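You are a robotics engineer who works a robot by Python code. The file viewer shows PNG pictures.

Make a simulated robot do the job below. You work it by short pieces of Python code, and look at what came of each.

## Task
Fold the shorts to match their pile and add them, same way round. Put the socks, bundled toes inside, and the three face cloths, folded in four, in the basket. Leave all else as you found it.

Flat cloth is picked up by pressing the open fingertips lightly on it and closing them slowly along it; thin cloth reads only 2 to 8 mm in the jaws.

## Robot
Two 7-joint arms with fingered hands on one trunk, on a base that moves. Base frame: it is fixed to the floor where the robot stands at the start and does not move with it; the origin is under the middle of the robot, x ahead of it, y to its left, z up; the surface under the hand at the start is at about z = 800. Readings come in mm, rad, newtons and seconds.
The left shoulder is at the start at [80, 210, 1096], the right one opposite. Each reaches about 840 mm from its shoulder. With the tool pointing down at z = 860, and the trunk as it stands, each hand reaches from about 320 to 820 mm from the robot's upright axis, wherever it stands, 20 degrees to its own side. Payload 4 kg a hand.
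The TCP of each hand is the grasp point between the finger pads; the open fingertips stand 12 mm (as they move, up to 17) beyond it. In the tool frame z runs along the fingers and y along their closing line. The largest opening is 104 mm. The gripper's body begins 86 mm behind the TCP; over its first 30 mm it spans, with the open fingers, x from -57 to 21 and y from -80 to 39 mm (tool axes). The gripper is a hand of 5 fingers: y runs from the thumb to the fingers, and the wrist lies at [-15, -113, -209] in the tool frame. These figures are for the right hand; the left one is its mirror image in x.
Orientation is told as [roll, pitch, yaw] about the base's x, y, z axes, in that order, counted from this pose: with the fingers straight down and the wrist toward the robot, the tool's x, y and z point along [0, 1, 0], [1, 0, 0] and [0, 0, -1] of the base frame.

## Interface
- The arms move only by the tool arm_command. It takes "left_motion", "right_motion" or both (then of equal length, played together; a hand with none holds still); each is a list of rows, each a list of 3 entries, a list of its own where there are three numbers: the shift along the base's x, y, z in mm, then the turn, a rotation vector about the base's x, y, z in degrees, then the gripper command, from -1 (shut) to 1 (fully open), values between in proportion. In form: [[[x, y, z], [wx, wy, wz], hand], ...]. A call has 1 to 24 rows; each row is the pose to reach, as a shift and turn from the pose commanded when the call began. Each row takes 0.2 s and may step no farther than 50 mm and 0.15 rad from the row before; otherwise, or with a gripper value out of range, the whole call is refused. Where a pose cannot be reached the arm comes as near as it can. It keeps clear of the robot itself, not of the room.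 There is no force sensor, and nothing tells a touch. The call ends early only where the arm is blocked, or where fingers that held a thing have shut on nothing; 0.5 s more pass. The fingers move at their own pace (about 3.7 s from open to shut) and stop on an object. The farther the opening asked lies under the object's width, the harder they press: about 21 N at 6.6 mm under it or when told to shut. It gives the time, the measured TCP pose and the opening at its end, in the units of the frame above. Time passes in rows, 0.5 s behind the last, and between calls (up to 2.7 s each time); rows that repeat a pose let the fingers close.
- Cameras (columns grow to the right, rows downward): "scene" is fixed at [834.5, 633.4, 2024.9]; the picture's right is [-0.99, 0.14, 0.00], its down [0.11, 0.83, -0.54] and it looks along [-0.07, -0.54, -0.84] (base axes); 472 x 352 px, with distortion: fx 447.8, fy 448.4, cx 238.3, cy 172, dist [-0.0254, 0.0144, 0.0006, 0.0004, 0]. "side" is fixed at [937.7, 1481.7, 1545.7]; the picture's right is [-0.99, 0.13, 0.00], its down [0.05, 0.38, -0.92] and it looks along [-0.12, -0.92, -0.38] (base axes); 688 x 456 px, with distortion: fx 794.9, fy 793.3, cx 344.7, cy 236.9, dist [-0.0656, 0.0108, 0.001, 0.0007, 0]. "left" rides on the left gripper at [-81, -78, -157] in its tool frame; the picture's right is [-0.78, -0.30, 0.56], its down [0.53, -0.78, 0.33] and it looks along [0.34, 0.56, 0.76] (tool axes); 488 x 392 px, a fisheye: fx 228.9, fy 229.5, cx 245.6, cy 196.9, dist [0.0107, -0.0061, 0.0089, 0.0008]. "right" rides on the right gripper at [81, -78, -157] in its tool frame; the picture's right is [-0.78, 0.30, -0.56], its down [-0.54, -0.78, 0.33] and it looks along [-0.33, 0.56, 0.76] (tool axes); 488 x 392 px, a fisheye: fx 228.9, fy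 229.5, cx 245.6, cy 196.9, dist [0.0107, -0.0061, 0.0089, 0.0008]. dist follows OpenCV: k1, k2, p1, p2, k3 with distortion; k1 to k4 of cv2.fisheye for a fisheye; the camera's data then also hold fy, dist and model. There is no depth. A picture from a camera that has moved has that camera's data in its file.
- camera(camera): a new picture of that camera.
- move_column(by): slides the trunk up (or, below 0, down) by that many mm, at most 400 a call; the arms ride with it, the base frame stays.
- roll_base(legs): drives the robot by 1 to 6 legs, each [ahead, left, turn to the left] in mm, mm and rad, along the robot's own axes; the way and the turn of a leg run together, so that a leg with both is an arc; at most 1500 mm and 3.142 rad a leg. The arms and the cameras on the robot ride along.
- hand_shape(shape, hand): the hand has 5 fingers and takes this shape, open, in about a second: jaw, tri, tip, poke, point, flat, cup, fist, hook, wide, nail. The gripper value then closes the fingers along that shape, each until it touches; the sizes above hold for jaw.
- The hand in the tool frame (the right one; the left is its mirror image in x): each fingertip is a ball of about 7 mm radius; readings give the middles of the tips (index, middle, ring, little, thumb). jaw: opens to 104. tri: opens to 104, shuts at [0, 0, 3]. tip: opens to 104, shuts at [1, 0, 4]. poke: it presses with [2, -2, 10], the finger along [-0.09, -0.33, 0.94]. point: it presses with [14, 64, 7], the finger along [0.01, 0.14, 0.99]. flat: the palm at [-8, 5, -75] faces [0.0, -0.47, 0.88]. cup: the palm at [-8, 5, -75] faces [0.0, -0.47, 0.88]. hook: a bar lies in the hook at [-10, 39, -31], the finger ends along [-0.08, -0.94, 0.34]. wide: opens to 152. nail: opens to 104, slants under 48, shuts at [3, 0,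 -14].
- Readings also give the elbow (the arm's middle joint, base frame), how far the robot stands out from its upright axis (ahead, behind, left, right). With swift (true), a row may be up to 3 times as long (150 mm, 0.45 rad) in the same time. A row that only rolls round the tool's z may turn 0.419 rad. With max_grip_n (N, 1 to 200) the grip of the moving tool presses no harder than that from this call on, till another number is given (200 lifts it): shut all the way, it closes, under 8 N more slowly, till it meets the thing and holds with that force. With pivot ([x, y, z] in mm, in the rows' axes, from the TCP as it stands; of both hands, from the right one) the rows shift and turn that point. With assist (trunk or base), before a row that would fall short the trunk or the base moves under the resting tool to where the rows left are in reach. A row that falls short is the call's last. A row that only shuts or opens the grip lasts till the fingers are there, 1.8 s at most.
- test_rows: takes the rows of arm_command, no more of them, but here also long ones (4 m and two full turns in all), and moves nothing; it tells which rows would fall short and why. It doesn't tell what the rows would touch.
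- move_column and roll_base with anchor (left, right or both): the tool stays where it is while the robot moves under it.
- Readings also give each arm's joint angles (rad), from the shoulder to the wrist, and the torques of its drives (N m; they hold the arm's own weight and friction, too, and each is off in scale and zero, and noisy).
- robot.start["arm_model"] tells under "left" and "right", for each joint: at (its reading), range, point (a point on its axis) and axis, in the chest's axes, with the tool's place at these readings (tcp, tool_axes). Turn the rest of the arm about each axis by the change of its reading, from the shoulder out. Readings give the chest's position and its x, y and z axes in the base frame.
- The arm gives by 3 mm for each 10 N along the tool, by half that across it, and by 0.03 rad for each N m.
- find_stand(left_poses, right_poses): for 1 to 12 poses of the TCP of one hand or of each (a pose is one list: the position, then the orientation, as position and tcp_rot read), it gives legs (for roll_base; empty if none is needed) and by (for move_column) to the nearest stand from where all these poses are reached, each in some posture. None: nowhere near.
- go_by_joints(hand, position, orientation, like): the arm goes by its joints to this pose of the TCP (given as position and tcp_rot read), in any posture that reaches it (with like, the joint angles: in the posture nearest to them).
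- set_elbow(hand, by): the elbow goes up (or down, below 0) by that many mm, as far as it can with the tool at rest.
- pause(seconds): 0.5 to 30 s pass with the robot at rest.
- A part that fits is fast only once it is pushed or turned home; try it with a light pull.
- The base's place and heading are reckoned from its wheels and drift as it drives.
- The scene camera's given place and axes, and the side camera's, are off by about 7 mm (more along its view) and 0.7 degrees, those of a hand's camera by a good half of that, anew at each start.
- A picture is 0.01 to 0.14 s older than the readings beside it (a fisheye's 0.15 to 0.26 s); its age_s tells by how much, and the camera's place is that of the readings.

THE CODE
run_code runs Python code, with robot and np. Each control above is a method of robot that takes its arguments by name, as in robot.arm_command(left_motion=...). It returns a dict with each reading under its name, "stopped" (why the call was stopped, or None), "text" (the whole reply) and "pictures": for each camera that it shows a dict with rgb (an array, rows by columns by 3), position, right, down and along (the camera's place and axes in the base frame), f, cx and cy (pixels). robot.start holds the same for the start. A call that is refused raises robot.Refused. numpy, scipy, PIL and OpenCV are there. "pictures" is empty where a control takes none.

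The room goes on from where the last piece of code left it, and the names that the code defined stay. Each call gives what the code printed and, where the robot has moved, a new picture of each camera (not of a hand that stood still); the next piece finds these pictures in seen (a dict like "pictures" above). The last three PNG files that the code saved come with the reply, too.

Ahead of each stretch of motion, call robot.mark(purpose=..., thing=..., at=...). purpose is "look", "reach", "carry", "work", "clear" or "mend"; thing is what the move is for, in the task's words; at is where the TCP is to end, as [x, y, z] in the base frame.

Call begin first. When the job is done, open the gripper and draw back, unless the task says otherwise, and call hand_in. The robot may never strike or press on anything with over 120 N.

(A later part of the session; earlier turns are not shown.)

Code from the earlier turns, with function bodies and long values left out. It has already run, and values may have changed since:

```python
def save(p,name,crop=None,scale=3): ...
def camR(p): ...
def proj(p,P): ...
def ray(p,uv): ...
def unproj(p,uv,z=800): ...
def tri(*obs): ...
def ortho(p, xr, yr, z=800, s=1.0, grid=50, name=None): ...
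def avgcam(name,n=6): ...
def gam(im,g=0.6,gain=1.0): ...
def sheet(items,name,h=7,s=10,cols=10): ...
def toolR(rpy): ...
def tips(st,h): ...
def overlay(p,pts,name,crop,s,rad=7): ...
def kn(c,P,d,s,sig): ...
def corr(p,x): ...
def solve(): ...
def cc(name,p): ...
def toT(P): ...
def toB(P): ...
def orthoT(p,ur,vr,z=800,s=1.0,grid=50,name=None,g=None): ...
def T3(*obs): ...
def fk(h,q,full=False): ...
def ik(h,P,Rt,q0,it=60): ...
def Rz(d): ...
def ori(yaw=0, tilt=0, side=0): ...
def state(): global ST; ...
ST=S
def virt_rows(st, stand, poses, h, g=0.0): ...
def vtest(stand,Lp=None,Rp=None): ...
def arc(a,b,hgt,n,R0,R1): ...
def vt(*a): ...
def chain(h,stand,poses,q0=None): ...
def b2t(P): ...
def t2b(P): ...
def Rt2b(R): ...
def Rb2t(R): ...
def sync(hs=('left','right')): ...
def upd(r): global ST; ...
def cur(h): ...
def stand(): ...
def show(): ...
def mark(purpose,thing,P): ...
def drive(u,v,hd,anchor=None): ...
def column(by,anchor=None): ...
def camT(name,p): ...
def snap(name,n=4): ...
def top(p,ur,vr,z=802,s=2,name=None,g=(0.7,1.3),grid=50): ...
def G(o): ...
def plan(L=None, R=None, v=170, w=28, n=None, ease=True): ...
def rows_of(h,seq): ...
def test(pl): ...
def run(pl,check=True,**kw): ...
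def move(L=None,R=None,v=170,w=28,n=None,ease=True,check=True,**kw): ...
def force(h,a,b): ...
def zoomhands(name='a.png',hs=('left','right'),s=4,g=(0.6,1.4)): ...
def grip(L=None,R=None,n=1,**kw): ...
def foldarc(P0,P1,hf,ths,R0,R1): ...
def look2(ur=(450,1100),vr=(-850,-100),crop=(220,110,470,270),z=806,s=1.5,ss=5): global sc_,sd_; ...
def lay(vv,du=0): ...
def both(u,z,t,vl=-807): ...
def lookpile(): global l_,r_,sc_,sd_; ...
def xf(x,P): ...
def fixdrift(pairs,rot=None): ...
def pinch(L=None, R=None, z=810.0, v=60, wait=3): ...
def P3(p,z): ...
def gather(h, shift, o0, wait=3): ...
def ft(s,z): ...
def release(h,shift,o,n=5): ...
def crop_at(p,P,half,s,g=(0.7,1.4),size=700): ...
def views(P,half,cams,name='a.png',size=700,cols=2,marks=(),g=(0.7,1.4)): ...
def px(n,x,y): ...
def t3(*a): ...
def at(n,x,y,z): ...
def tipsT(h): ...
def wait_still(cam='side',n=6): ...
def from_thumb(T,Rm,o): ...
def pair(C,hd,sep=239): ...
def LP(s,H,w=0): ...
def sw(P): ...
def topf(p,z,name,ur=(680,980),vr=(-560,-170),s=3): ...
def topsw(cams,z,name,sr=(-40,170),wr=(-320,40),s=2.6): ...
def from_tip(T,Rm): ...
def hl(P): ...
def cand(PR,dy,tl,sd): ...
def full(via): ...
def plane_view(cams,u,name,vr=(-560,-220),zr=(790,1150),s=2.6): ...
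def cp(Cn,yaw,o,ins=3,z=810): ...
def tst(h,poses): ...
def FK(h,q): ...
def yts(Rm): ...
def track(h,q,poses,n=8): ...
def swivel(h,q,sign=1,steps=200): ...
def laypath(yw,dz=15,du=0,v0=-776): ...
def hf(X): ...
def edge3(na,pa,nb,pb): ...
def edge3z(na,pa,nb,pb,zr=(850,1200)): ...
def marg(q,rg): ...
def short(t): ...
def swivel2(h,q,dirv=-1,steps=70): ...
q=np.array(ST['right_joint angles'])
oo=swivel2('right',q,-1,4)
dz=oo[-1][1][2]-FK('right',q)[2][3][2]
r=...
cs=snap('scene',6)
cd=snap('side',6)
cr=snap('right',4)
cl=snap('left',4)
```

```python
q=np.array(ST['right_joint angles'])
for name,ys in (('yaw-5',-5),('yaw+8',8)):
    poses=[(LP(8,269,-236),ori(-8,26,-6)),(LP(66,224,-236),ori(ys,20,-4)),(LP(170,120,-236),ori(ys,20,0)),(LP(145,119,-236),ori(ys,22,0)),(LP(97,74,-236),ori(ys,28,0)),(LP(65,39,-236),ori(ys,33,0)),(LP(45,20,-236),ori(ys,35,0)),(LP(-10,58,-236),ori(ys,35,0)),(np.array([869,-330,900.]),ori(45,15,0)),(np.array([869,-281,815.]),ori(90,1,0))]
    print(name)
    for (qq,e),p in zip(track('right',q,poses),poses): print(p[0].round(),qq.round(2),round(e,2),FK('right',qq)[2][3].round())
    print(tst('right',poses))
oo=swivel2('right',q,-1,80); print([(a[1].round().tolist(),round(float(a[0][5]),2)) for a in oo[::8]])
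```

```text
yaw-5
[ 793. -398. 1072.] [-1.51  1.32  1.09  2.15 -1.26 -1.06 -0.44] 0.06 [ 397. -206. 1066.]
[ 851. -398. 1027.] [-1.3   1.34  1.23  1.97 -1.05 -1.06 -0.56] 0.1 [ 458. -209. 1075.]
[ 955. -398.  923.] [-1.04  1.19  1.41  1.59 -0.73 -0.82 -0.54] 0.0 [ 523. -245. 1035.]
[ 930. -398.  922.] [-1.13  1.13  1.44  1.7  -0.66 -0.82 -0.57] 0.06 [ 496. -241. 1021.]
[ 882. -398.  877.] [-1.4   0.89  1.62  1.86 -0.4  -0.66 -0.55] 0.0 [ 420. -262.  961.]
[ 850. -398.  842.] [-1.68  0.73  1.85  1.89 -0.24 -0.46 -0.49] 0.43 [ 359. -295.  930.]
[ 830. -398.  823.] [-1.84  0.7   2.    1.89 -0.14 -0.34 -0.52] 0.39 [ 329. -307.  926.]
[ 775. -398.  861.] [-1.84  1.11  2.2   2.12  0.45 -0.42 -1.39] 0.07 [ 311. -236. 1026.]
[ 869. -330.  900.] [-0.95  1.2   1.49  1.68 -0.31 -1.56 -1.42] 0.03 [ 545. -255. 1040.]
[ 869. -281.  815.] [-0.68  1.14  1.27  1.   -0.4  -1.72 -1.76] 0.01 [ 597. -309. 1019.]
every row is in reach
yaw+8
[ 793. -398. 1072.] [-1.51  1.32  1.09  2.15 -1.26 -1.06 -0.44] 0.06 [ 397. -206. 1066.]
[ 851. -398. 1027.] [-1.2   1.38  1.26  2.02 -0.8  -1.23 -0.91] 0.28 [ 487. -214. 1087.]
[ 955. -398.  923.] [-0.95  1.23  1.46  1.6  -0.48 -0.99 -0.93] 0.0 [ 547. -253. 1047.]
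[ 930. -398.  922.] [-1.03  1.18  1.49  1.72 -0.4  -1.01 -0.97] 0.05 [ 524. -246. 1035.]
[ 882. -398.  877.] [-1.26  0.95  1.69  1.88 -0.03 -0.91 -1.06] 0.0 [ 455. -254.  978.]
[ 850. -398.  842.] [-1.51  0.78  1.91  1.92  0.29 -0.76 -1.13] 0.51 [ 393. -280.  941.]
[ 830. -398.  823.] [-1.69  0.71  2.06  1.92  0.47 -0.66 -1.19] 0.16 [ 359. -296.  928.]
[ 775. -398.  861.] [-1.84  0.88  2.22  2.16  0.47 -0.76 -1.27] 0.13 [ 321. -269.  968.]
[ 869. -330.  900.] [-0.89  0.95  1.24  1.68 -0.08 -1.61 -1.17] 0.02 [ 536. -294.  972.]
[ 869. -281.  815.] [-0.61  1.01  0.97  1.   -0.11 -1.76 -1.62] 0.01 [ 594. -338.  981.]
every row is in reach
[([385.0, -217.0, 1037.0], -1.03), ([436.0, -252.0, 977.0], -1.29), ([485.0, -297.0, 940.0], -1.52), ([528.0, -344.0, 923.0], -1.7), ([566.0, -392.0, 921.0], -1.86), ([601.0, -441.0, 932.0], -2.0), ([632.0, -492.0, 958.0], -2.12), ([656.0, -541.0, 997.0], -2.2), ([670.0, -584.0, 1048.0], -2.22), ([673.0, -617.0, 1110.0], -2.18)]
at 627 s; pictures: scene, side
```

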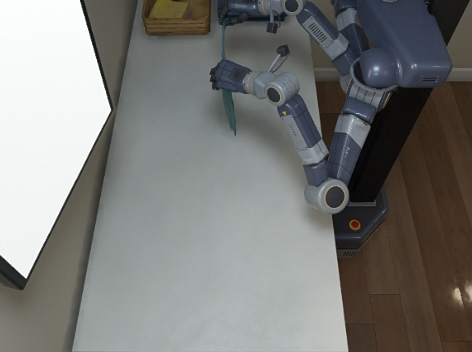

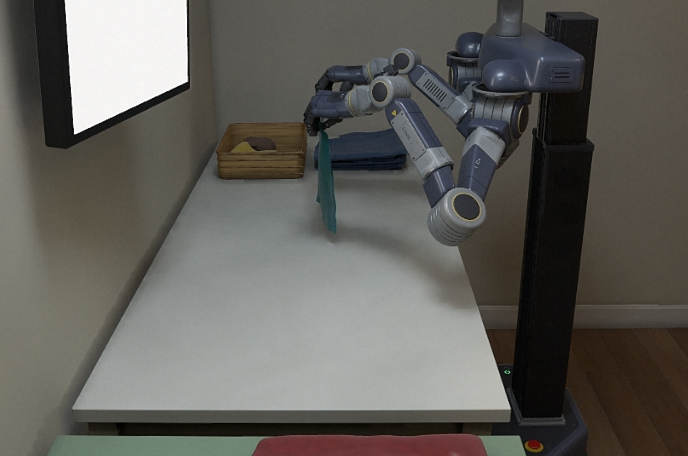

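```python
wl,wr=-5,-236
seq=[(12,270,24,26),(38,256,22,22),(78,228,20,20),(105,201,20,20)]
mark('work','teal face cloth, fold in half',LP(105,201,wr))
pl=plan(L=[(LP(s,H-2,wl),ori(-14,tl,-27),None) for s,H,tl,tr in seq],R=[(LP(s,H+1,wr),ori(y,tr,-5),None) for (s,H,tl,tr),y in zip(seq,(-8,-6,-3,0))],v=85,w=20)
r=run(pl); show()
cs=snap('scene',6); cd=snap('side',6); cr=snap('right',4); cl=snap('left',4)
views([840,-280,860],190,[('scene',cs),('side',cd),('right',cr),('left',cl)],'a.png',size=650,cols=2)
```

```text
left tcp [ 889.7 -167.  1001.9] err [-0.3  0.  -0.1] open 4.0 elbow [544. 134. 982.] q [ 0.89  1.04 -1.09  1.74  1.15 -0.99  0.41] tq [ 2.22 10.29  4.4   2.62 -0.17  1.02  0.28]
right tcp [ 890.6 -398.8 1005.1] err [ 0.6 -0.8  0.1] open 1.3 elbow [ 489. -219. 1059.] q [-1.19  1.31  1.28  1.88 -0.9  -1.04 -0.67] tq [ 1.17 10.22 -6.02  1.44  0.41  1.32  0.13]
stand [ 322.1 -287.     0.6 1141.5] t 629.2
at 630 s; pictures: scene, right, left, side, a.png
```

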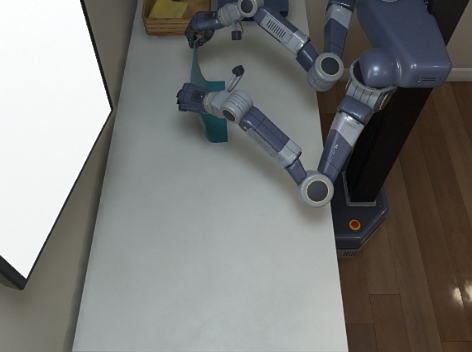

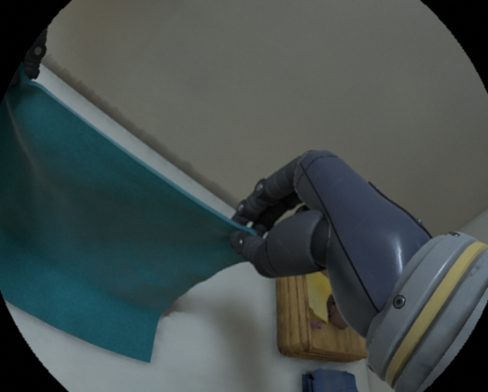

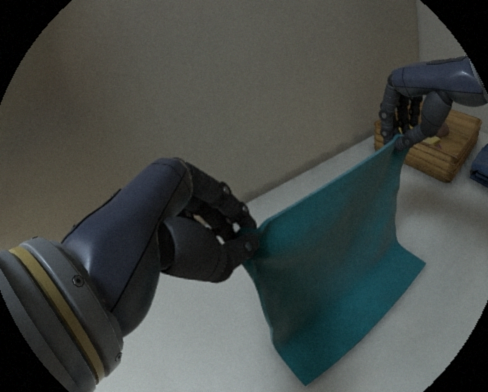

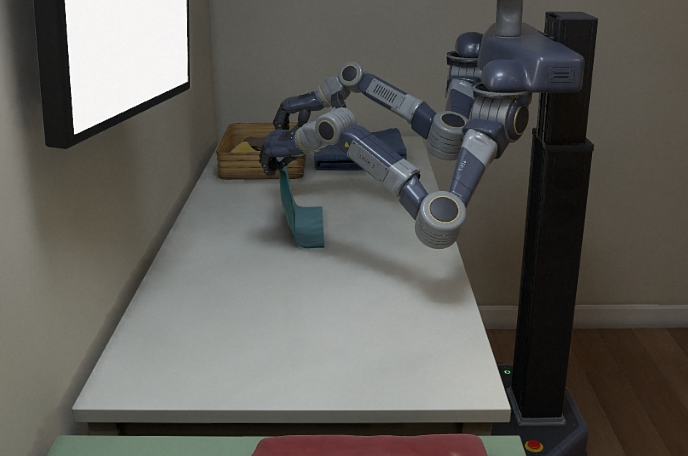

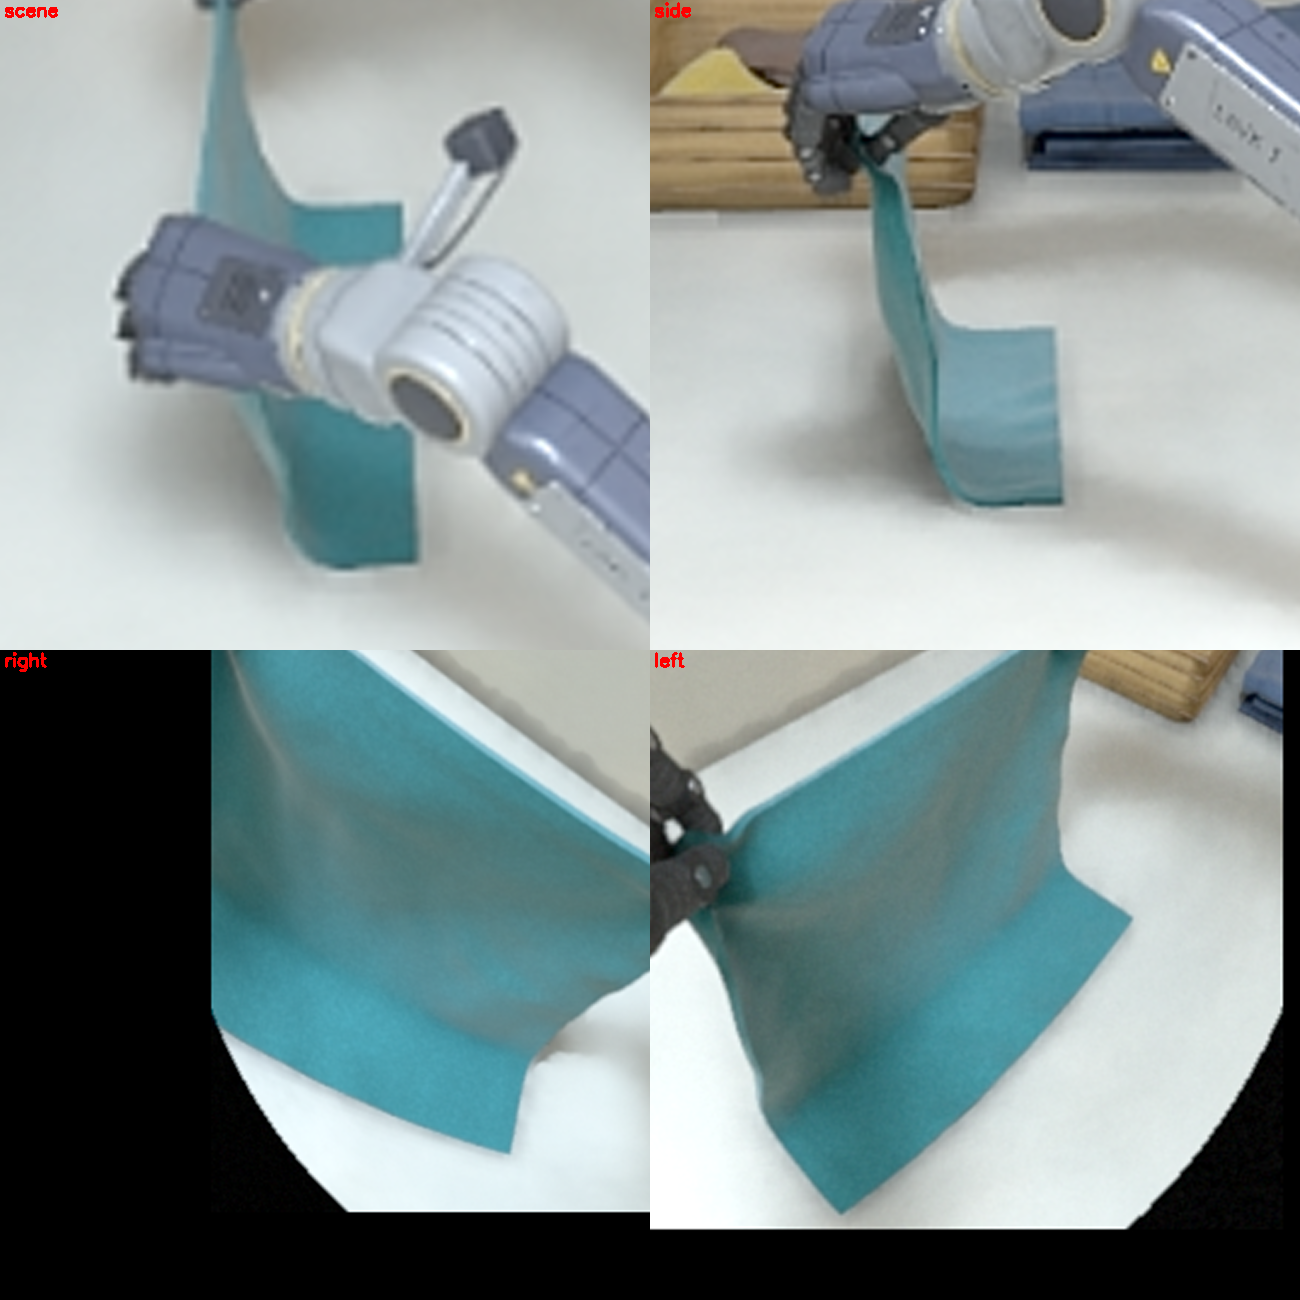

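```python
BL=at('left',842,1214,802); BR=at('right',511,1154,802); print(BL,at('scene',418,563,802),BR,at('left',1132,918,802),at('scene',402,203,802))
views(cur('right')[0],45,[('right',cr),('left',cl),('scene',cs),('side',cd)],'a.png',size=600,cols=2)
```

```text
[ 786.9 -150.9  802. ] [ 785.7 -152.8  802. ] [ 800.7 -429.7  802. ] [ 801.2 -427.7  802. ] [ 800.1 -431.4  802. ]
at 630 s; pictures: a.png
```

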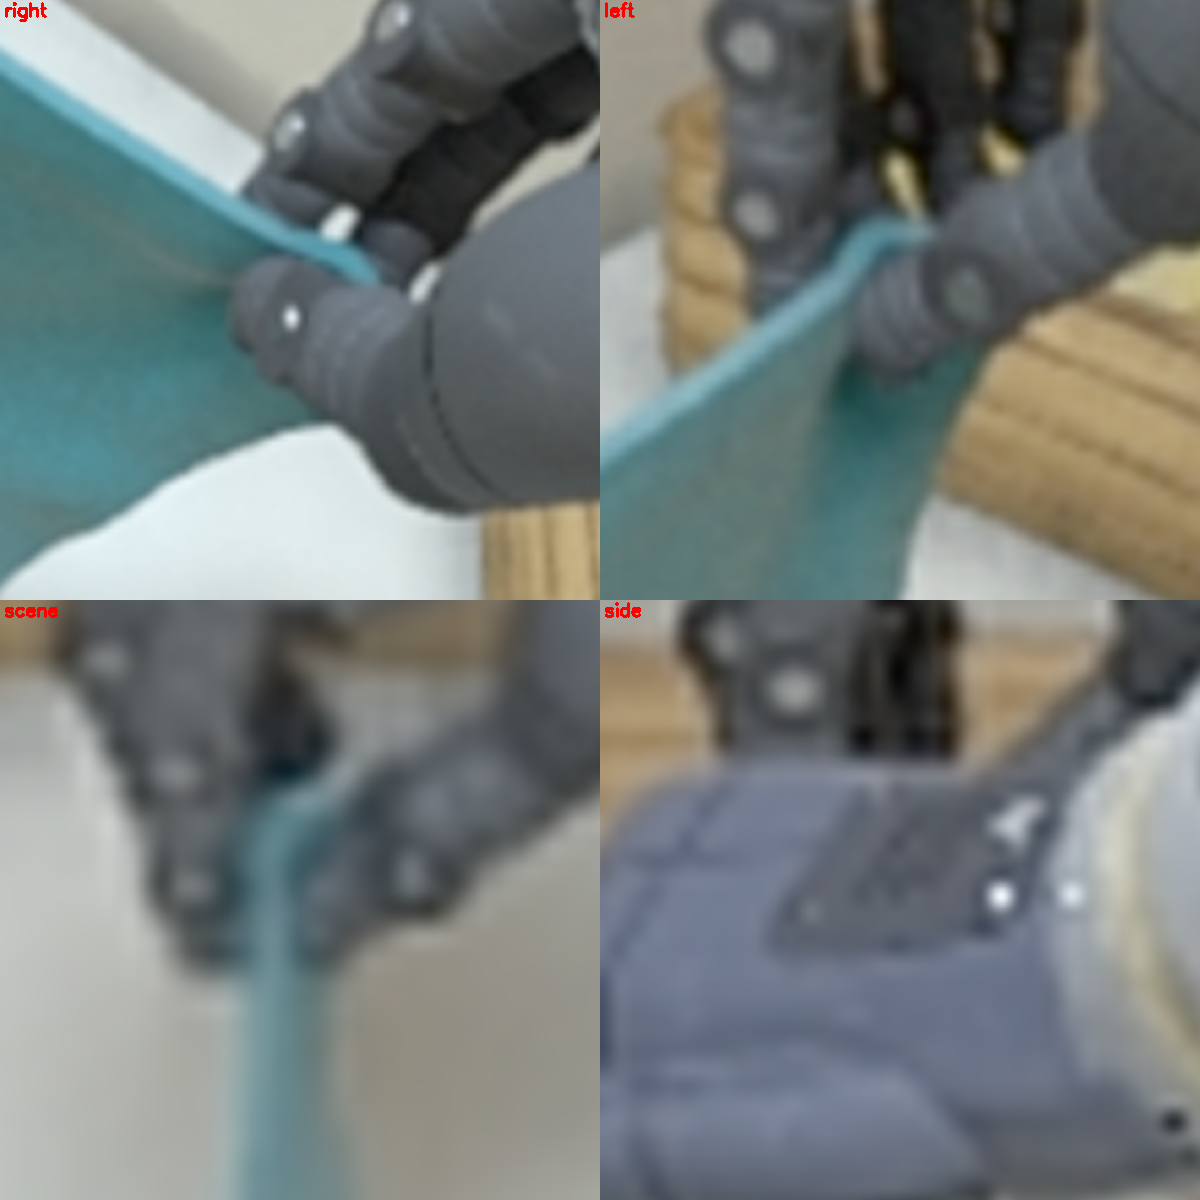

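```python
O=np.array([786.5,-152,803.]); a=np.radians(2.9); E=np.array([np.cos(a),np.sin(a),0]); W=np.array([-np.sin(a),np.cos(a),0])
wl,wr=-19,-249
seq=[(128,160,20),(149,122,20),(124,118,22),(78,76,28),(50,44,32)]
Lw=[(LP(s+(0 if i<2 else 2),H-2,wl),ori(y,t,sd),None) for i,((s,H,t),y,sd) in enumerate(zip(seq,(-13,-12,-14,-18,-20),(-27,-27,-26,-22,-18)))]
Rw=[(LP(s,H+(3 if i<3 else 0),wr),ori(y,t,sd),None) for i,((s,H,t),y,sd) in enumerate(zip(seq,(2,4,4,4,4),(-4,-3,-2,0,0)))]
mark('work','teal face cloth, fold in half',Rw[-1][0])
pl=plan(L=Lw,R=Rw,v=90,w=20); print(len(pl['left']))
r=run(pl); show()
cs=snap('scene',6); cd=snap('side',6); cr=snap('right',4); cl=snap('left',4)
views([860,-285,815],170,[('scene',cs),('side',cd),('right',cr),('left',cl)],'a.png',size=650,cols=2)
```

```text
14
left tcp [ 838.1 -168.7  845.7] err [-1.3 -0.3  0.7] open 4.0 elbow [403.  71. 879.] q [ 1.4   0.5  -1.61  1.81  1.03 -0.6  -0.26] tq [1.19 5.13 3.23 5.36 0.18 0.95 0.29]
right tcp [ 849.7 -399.6  847.7] err [ 0.7 -1.5  0.7] open 1.3 elbow [ 377. -297.  917.] q [-1.6   0.71  1.86  1.95  0.1  -0.68 -0.85] tq [ 0.33  5.26 -3.    4.98  0.5   1.21  0.11]
stand [ 322.1 -287.1    0.6 1141.3] t 633.0
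at 633 s; pictures: scene, right, left, side, a.png
```

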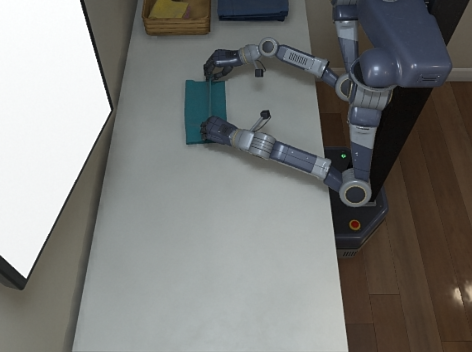

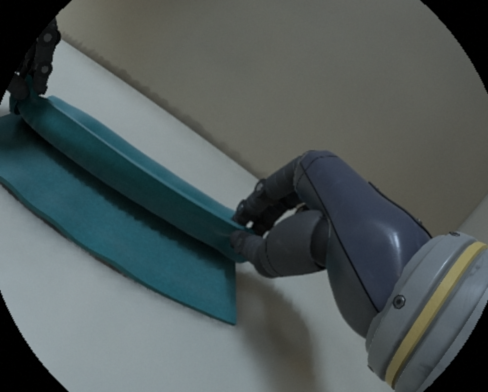

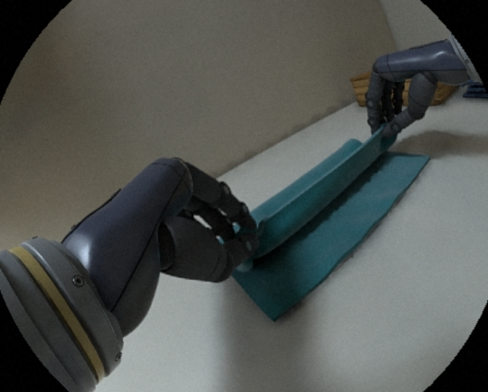

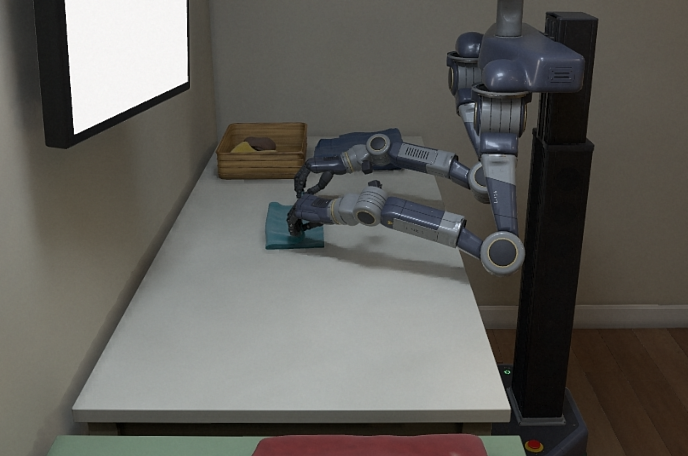

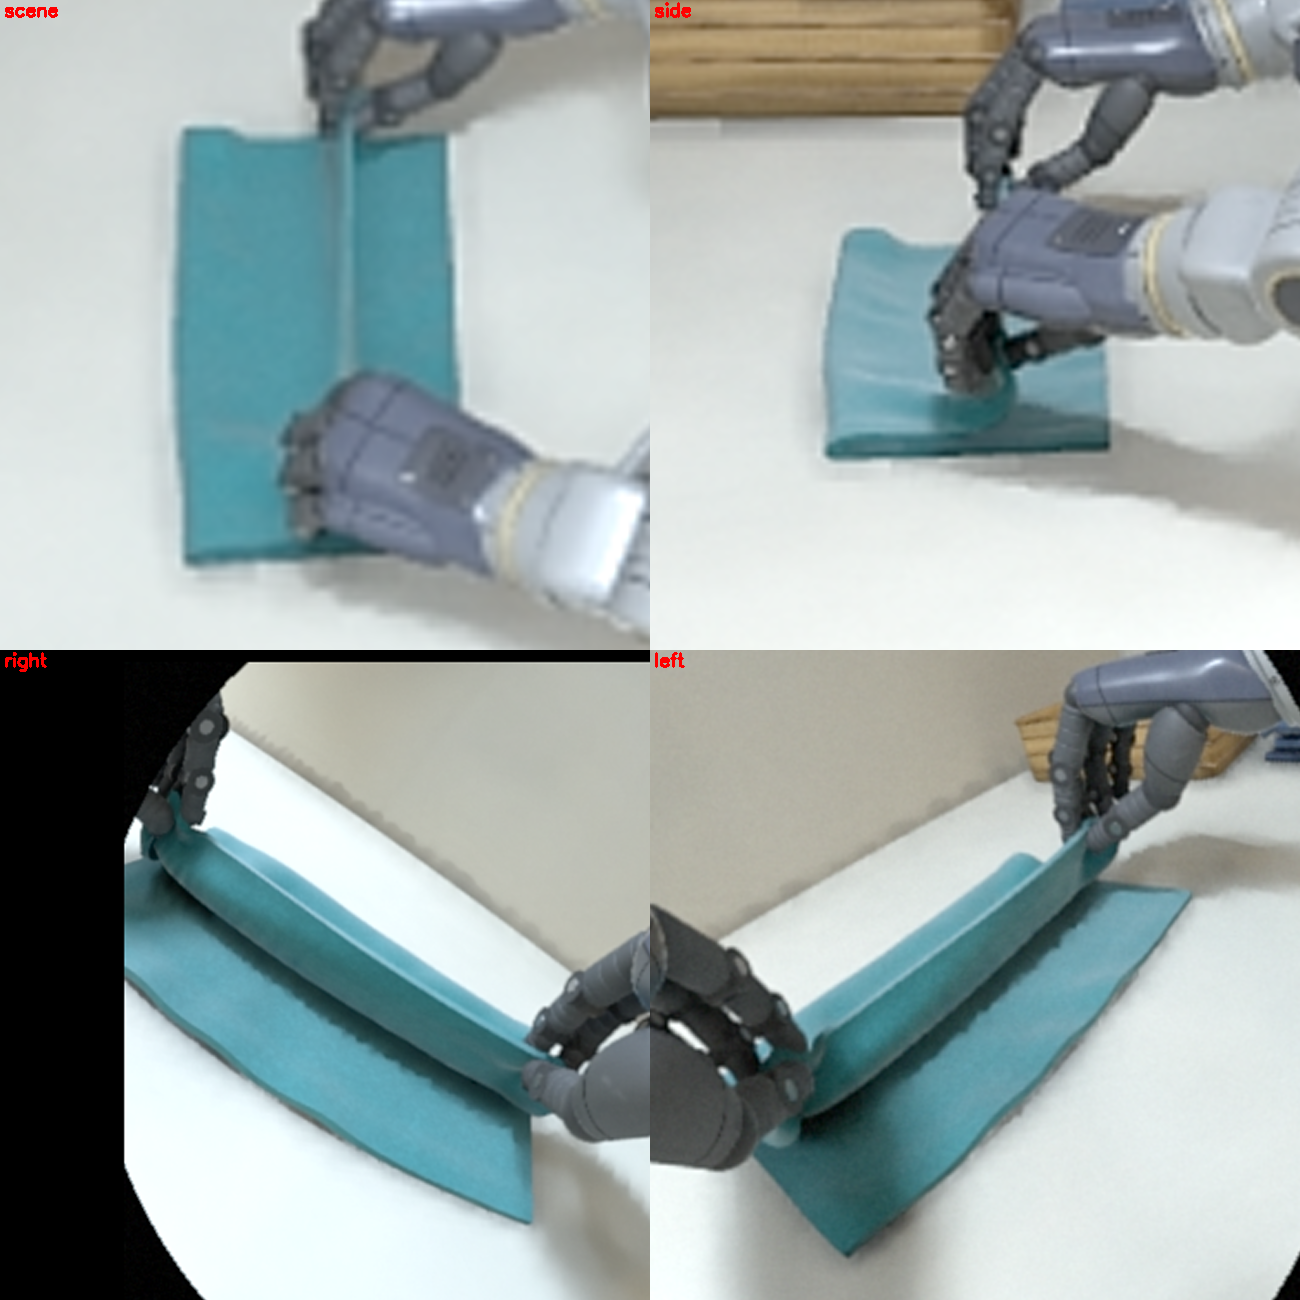

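```python
for n,x,y,z in [('left',850,1255,802),('right',531,1223,802),('left',1192,891,802),('scene',447,130,802),('side',1109,450,801),('side',826,446,807),('side',843,240,810),('scene',181,133,810),('scene',174,330,810),('scene',185,553,808)]:
    print(n,sw(at(n,x,y,z)))
topsw([('scene',cs)],806,'b.png',(-40,200),(-310,30))
```

```text
left [ 1.1 -0.3 -1. ]
right [   0.9 -276.2   -1. ]
left [   2.3 -279.6   -1. ]
scene [  -0.7 -283.    -1. ]
side [-0.3  0.8 -2. ]
side [138.2   2.7   4. ]
side [ 142.1 -284.7    7. ]
scene [ 143.9 -280.6    7. ]
scene [ 145.3 -141.5    7. ]
scene [137.7   0.3   5. ]
at 633 s; pictures: b.png
```

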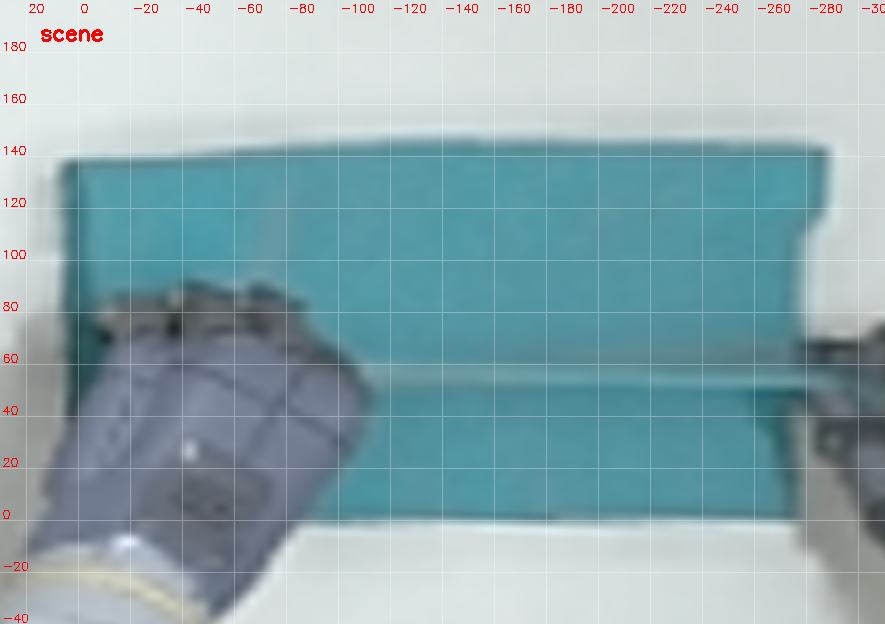

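```python
RL=ori(-20,35,-16); RR=ori(4,35,2)
tp={'left':np.array([[-6,7,4],[11,7,4],[27,8,0],[42,10,-12],[0,-8,3]]),'right':np.array([[6,7,4],[-11,7,4],[-27,8,0],[-42,10,-12],[0,-8,3]])}
PLe=LP(25,19,-19); PRe=LP(18,18,-248)
print(((tp['left']@RL.T)[:,2]+PLe[2]-7).round(1),((tp['right']@RR.T)[:,2]+PRe[2]-7).round(1))
mark('work','teal face cloth, fold in half',PRe)
r=move(L=[(LP(35,28,-19),ori(-20,34,-17),None),(PLe,RL,None)],R=[(LP(30,29,-248),ori(4,34,1),None),(PRe,RR,None)],v=45); show()
cs=snap('scene',6); cd=snap('side',6); cr=snap('right',4); cl=snap('left',4)
views([850,-285,815],170,[('scene',cs),('side',cd),('right',cr),('left',cl)],'a.png',size=650,cols=2)
topsw([('scene',cs)],806,'b.png',(-40,200),(-310,30))
```

```text
[817.2 813.4 813.5 820.7 808. ] [814.9 814.4 817.8 828.4 807. ]
left tcp [ 811.6 -169.5  822.6] err [-0.8  0.2  0.6] open 4.0 elbow [365.  78. 886.] q [ 1.66  0.53 -1.94  1.84  1.07 -0.42 -0.37] tq [1.93 3.32 2.61 5.76 0.03 0.8  0.27]
right tcp [ 817.3 -399.9  821.4] err [ 0.3 -1.1  0.4] open 1.3 elbow [ 334. -307.  918.] q [-1.83  0.69  2.14  1.96  0.44 -0.58 -1.06] tq [ 1.14  3.29 -3.68  5.82  0.56  0.75  0.16]
stand [ 322.1 -287.     0.6 1141.9] t 634.8
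at 635 s; pictures: scene, right, left, side, a.png, b.png
```

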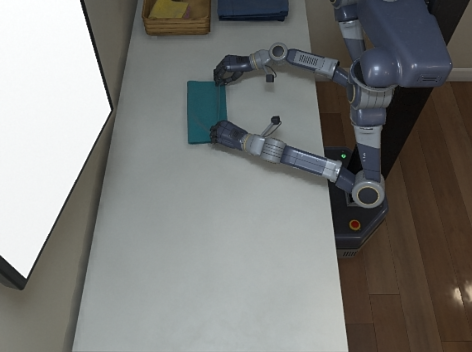

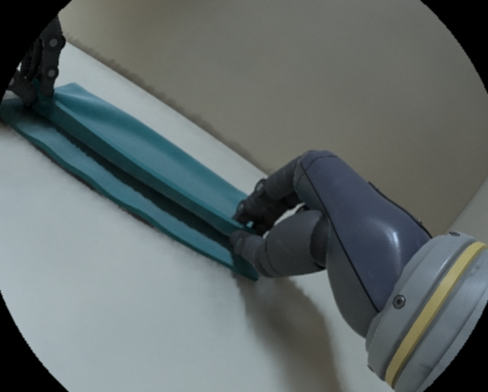

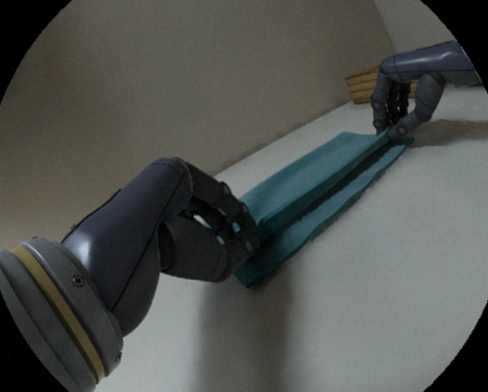

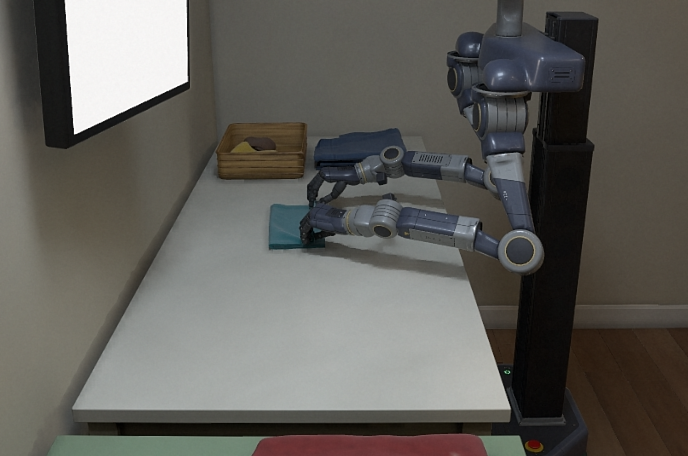

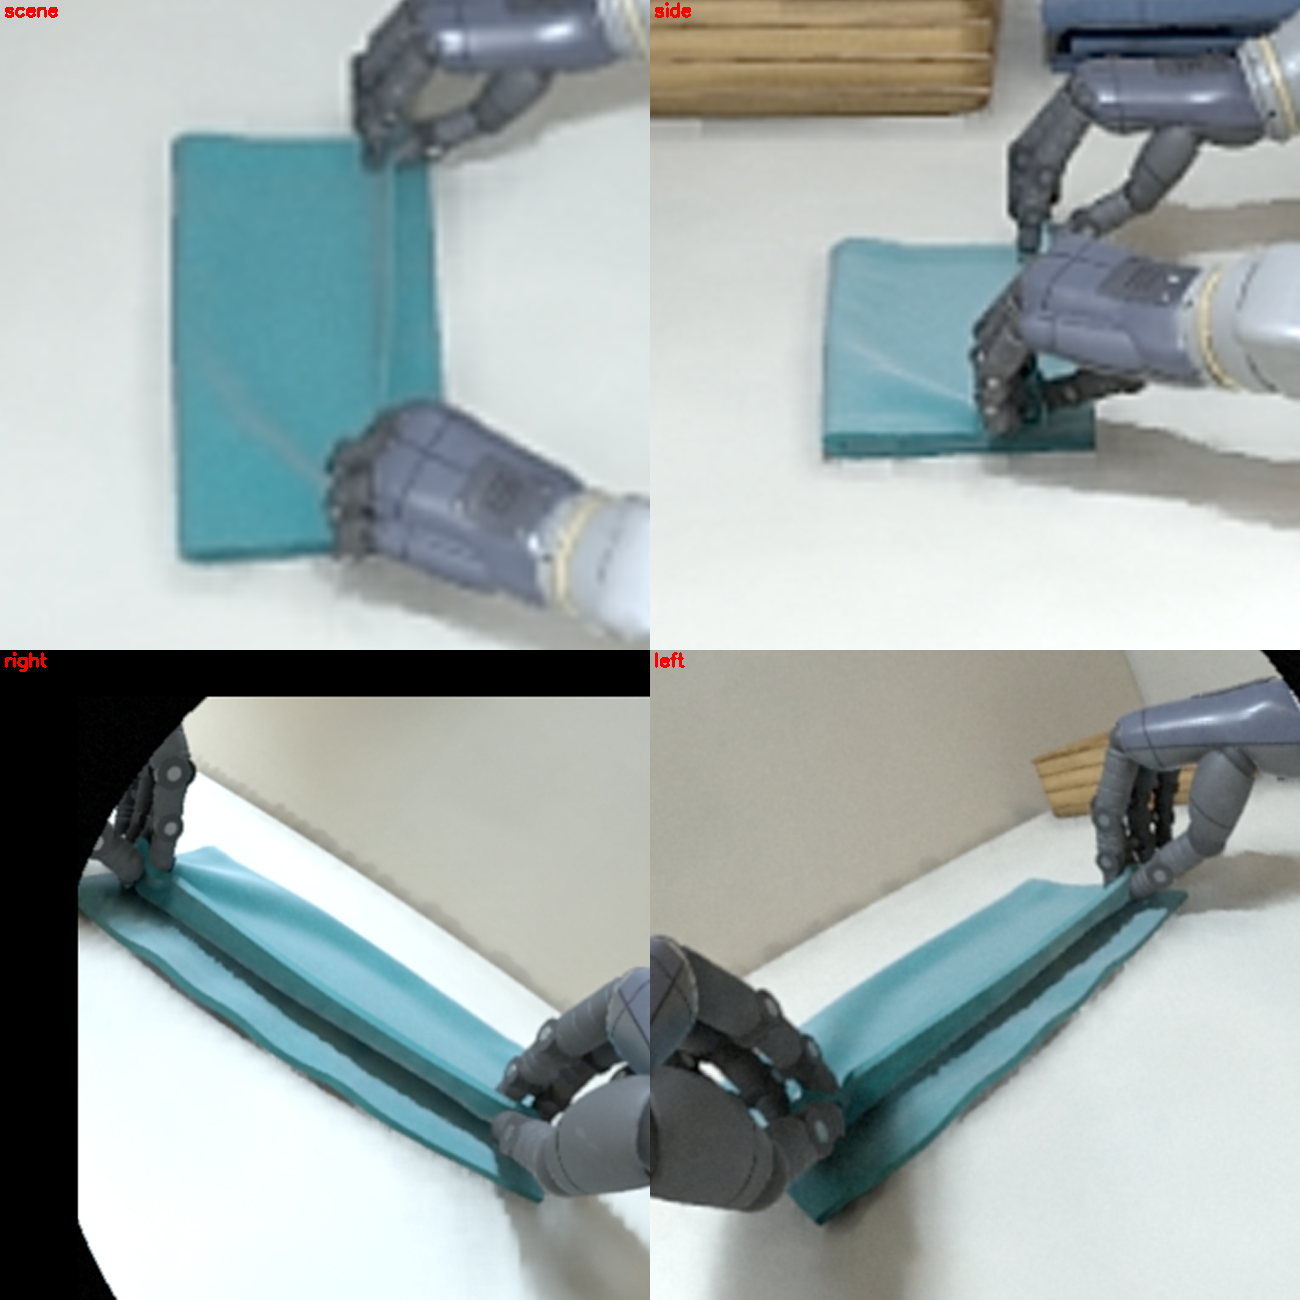

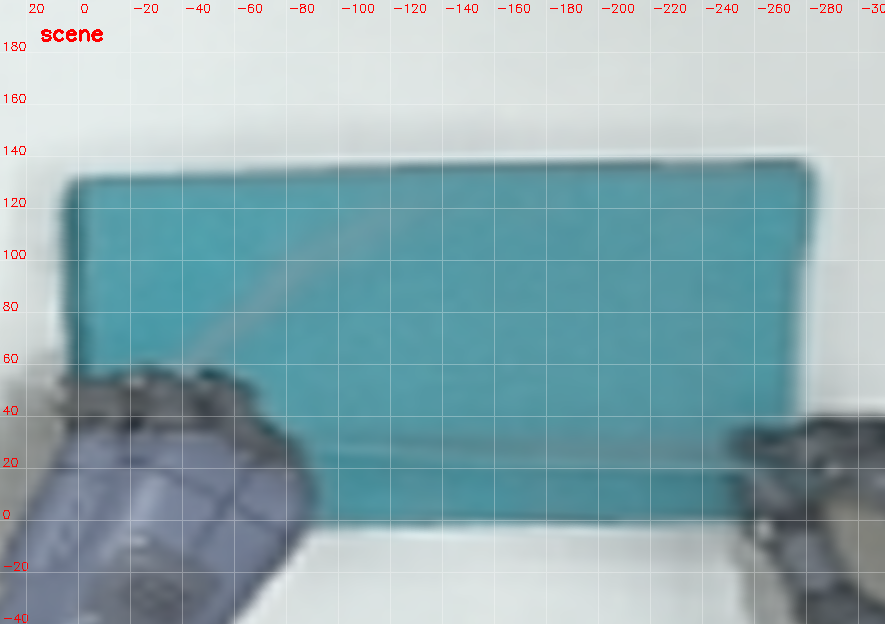

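```python
print(sw(at('side',1095,450,801)),sw(at('left',822,1225,802)),sw(at('right',543,1199,802)))
PL0,RL=cur('left'); PR0,RR=cur('right')
PL1=PL0+E*9
mark('work','teal face cloth, fold in half',PL1)
r=move(L=[(PL1,RL,None)],R=[(PR0,RR,None)],n=2,ease=False)
PL2=PL1+RL[:,1]*10; PR2=PR0+RR[:,1]*10
back=[(-8,0),(-22,1),(-38,4),(-52,16),(-58,40)]
Ls=[(PL1+RL[:,1]*3,RL,G(10)),(PL1+RL[:,1]*7,RL,G(17)),(PL2,RL,G(22)),(PL2,RL,G(22))]+[(PL2+E*s+W*w+[0,0,h],RL,G(22)) for (s,h),w in zip(back,(1,4,8,12,16))]
Rs=[(PR0+RR[:,1]*3,RR,G(10)),(PR0+RR[:,1]*7,RR,G(17)),(PR2,RR,G(22)),(PR2,RR,G(22))]+[(PR2+E*s+[0,0,h],RR,G(22)) for s,h in back]
pl={'left':Ls,'right':Rs}
print(test(pl))
mark('clear','teal face cloth',Rs[-1][0])
r=run(pl); show()
cs=snap('scene',6); cd=snap('side',6); cr=snap('right',4); cl=snap('left',4)
views([850,-285,815],170,[('scene',cs),('side',cd),('right',cr),('left',cl)],'a.png',size=650,cols=2)
topsw([('scene',cs),('side',cd),('right',cr),('left',cl)],806,'b.png',(-40,170),(-310,30),s=2.2)
```

```text
[-2.8  0.9 -2. ] [-2.8  0.5 -1. ] [   3.7 -278.6   -1. ]
every row is in reach
left tcp [ 769.7 -159.1  868.1] err [-0.7 -0.1  0.4] open 22.1 elbow [344. 130. 929.] q [ 1.74  0.75 -2.05  2.07  0.89 -0.38 -0.01] tq [1.2  4.4  2.92 5.13 0.18 1.28 0.25]
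right tcp [ 767.7 -402.1  866.9] err [ 0.4 -1.   0.2] open 24.8 elbow [ 341. -232. 1010.] q [-1.74  1.07  2.27  2.21  0.54 -0.8  -1.47] tq [ 0.14  5.37 -3.58  4.43  1.07  0.15  0.14]
stand [ 322.1 -287.     0.6 1141.2] t 638.6
at 639 s; pictures: scene, right, left, side, a.png, b.png
```

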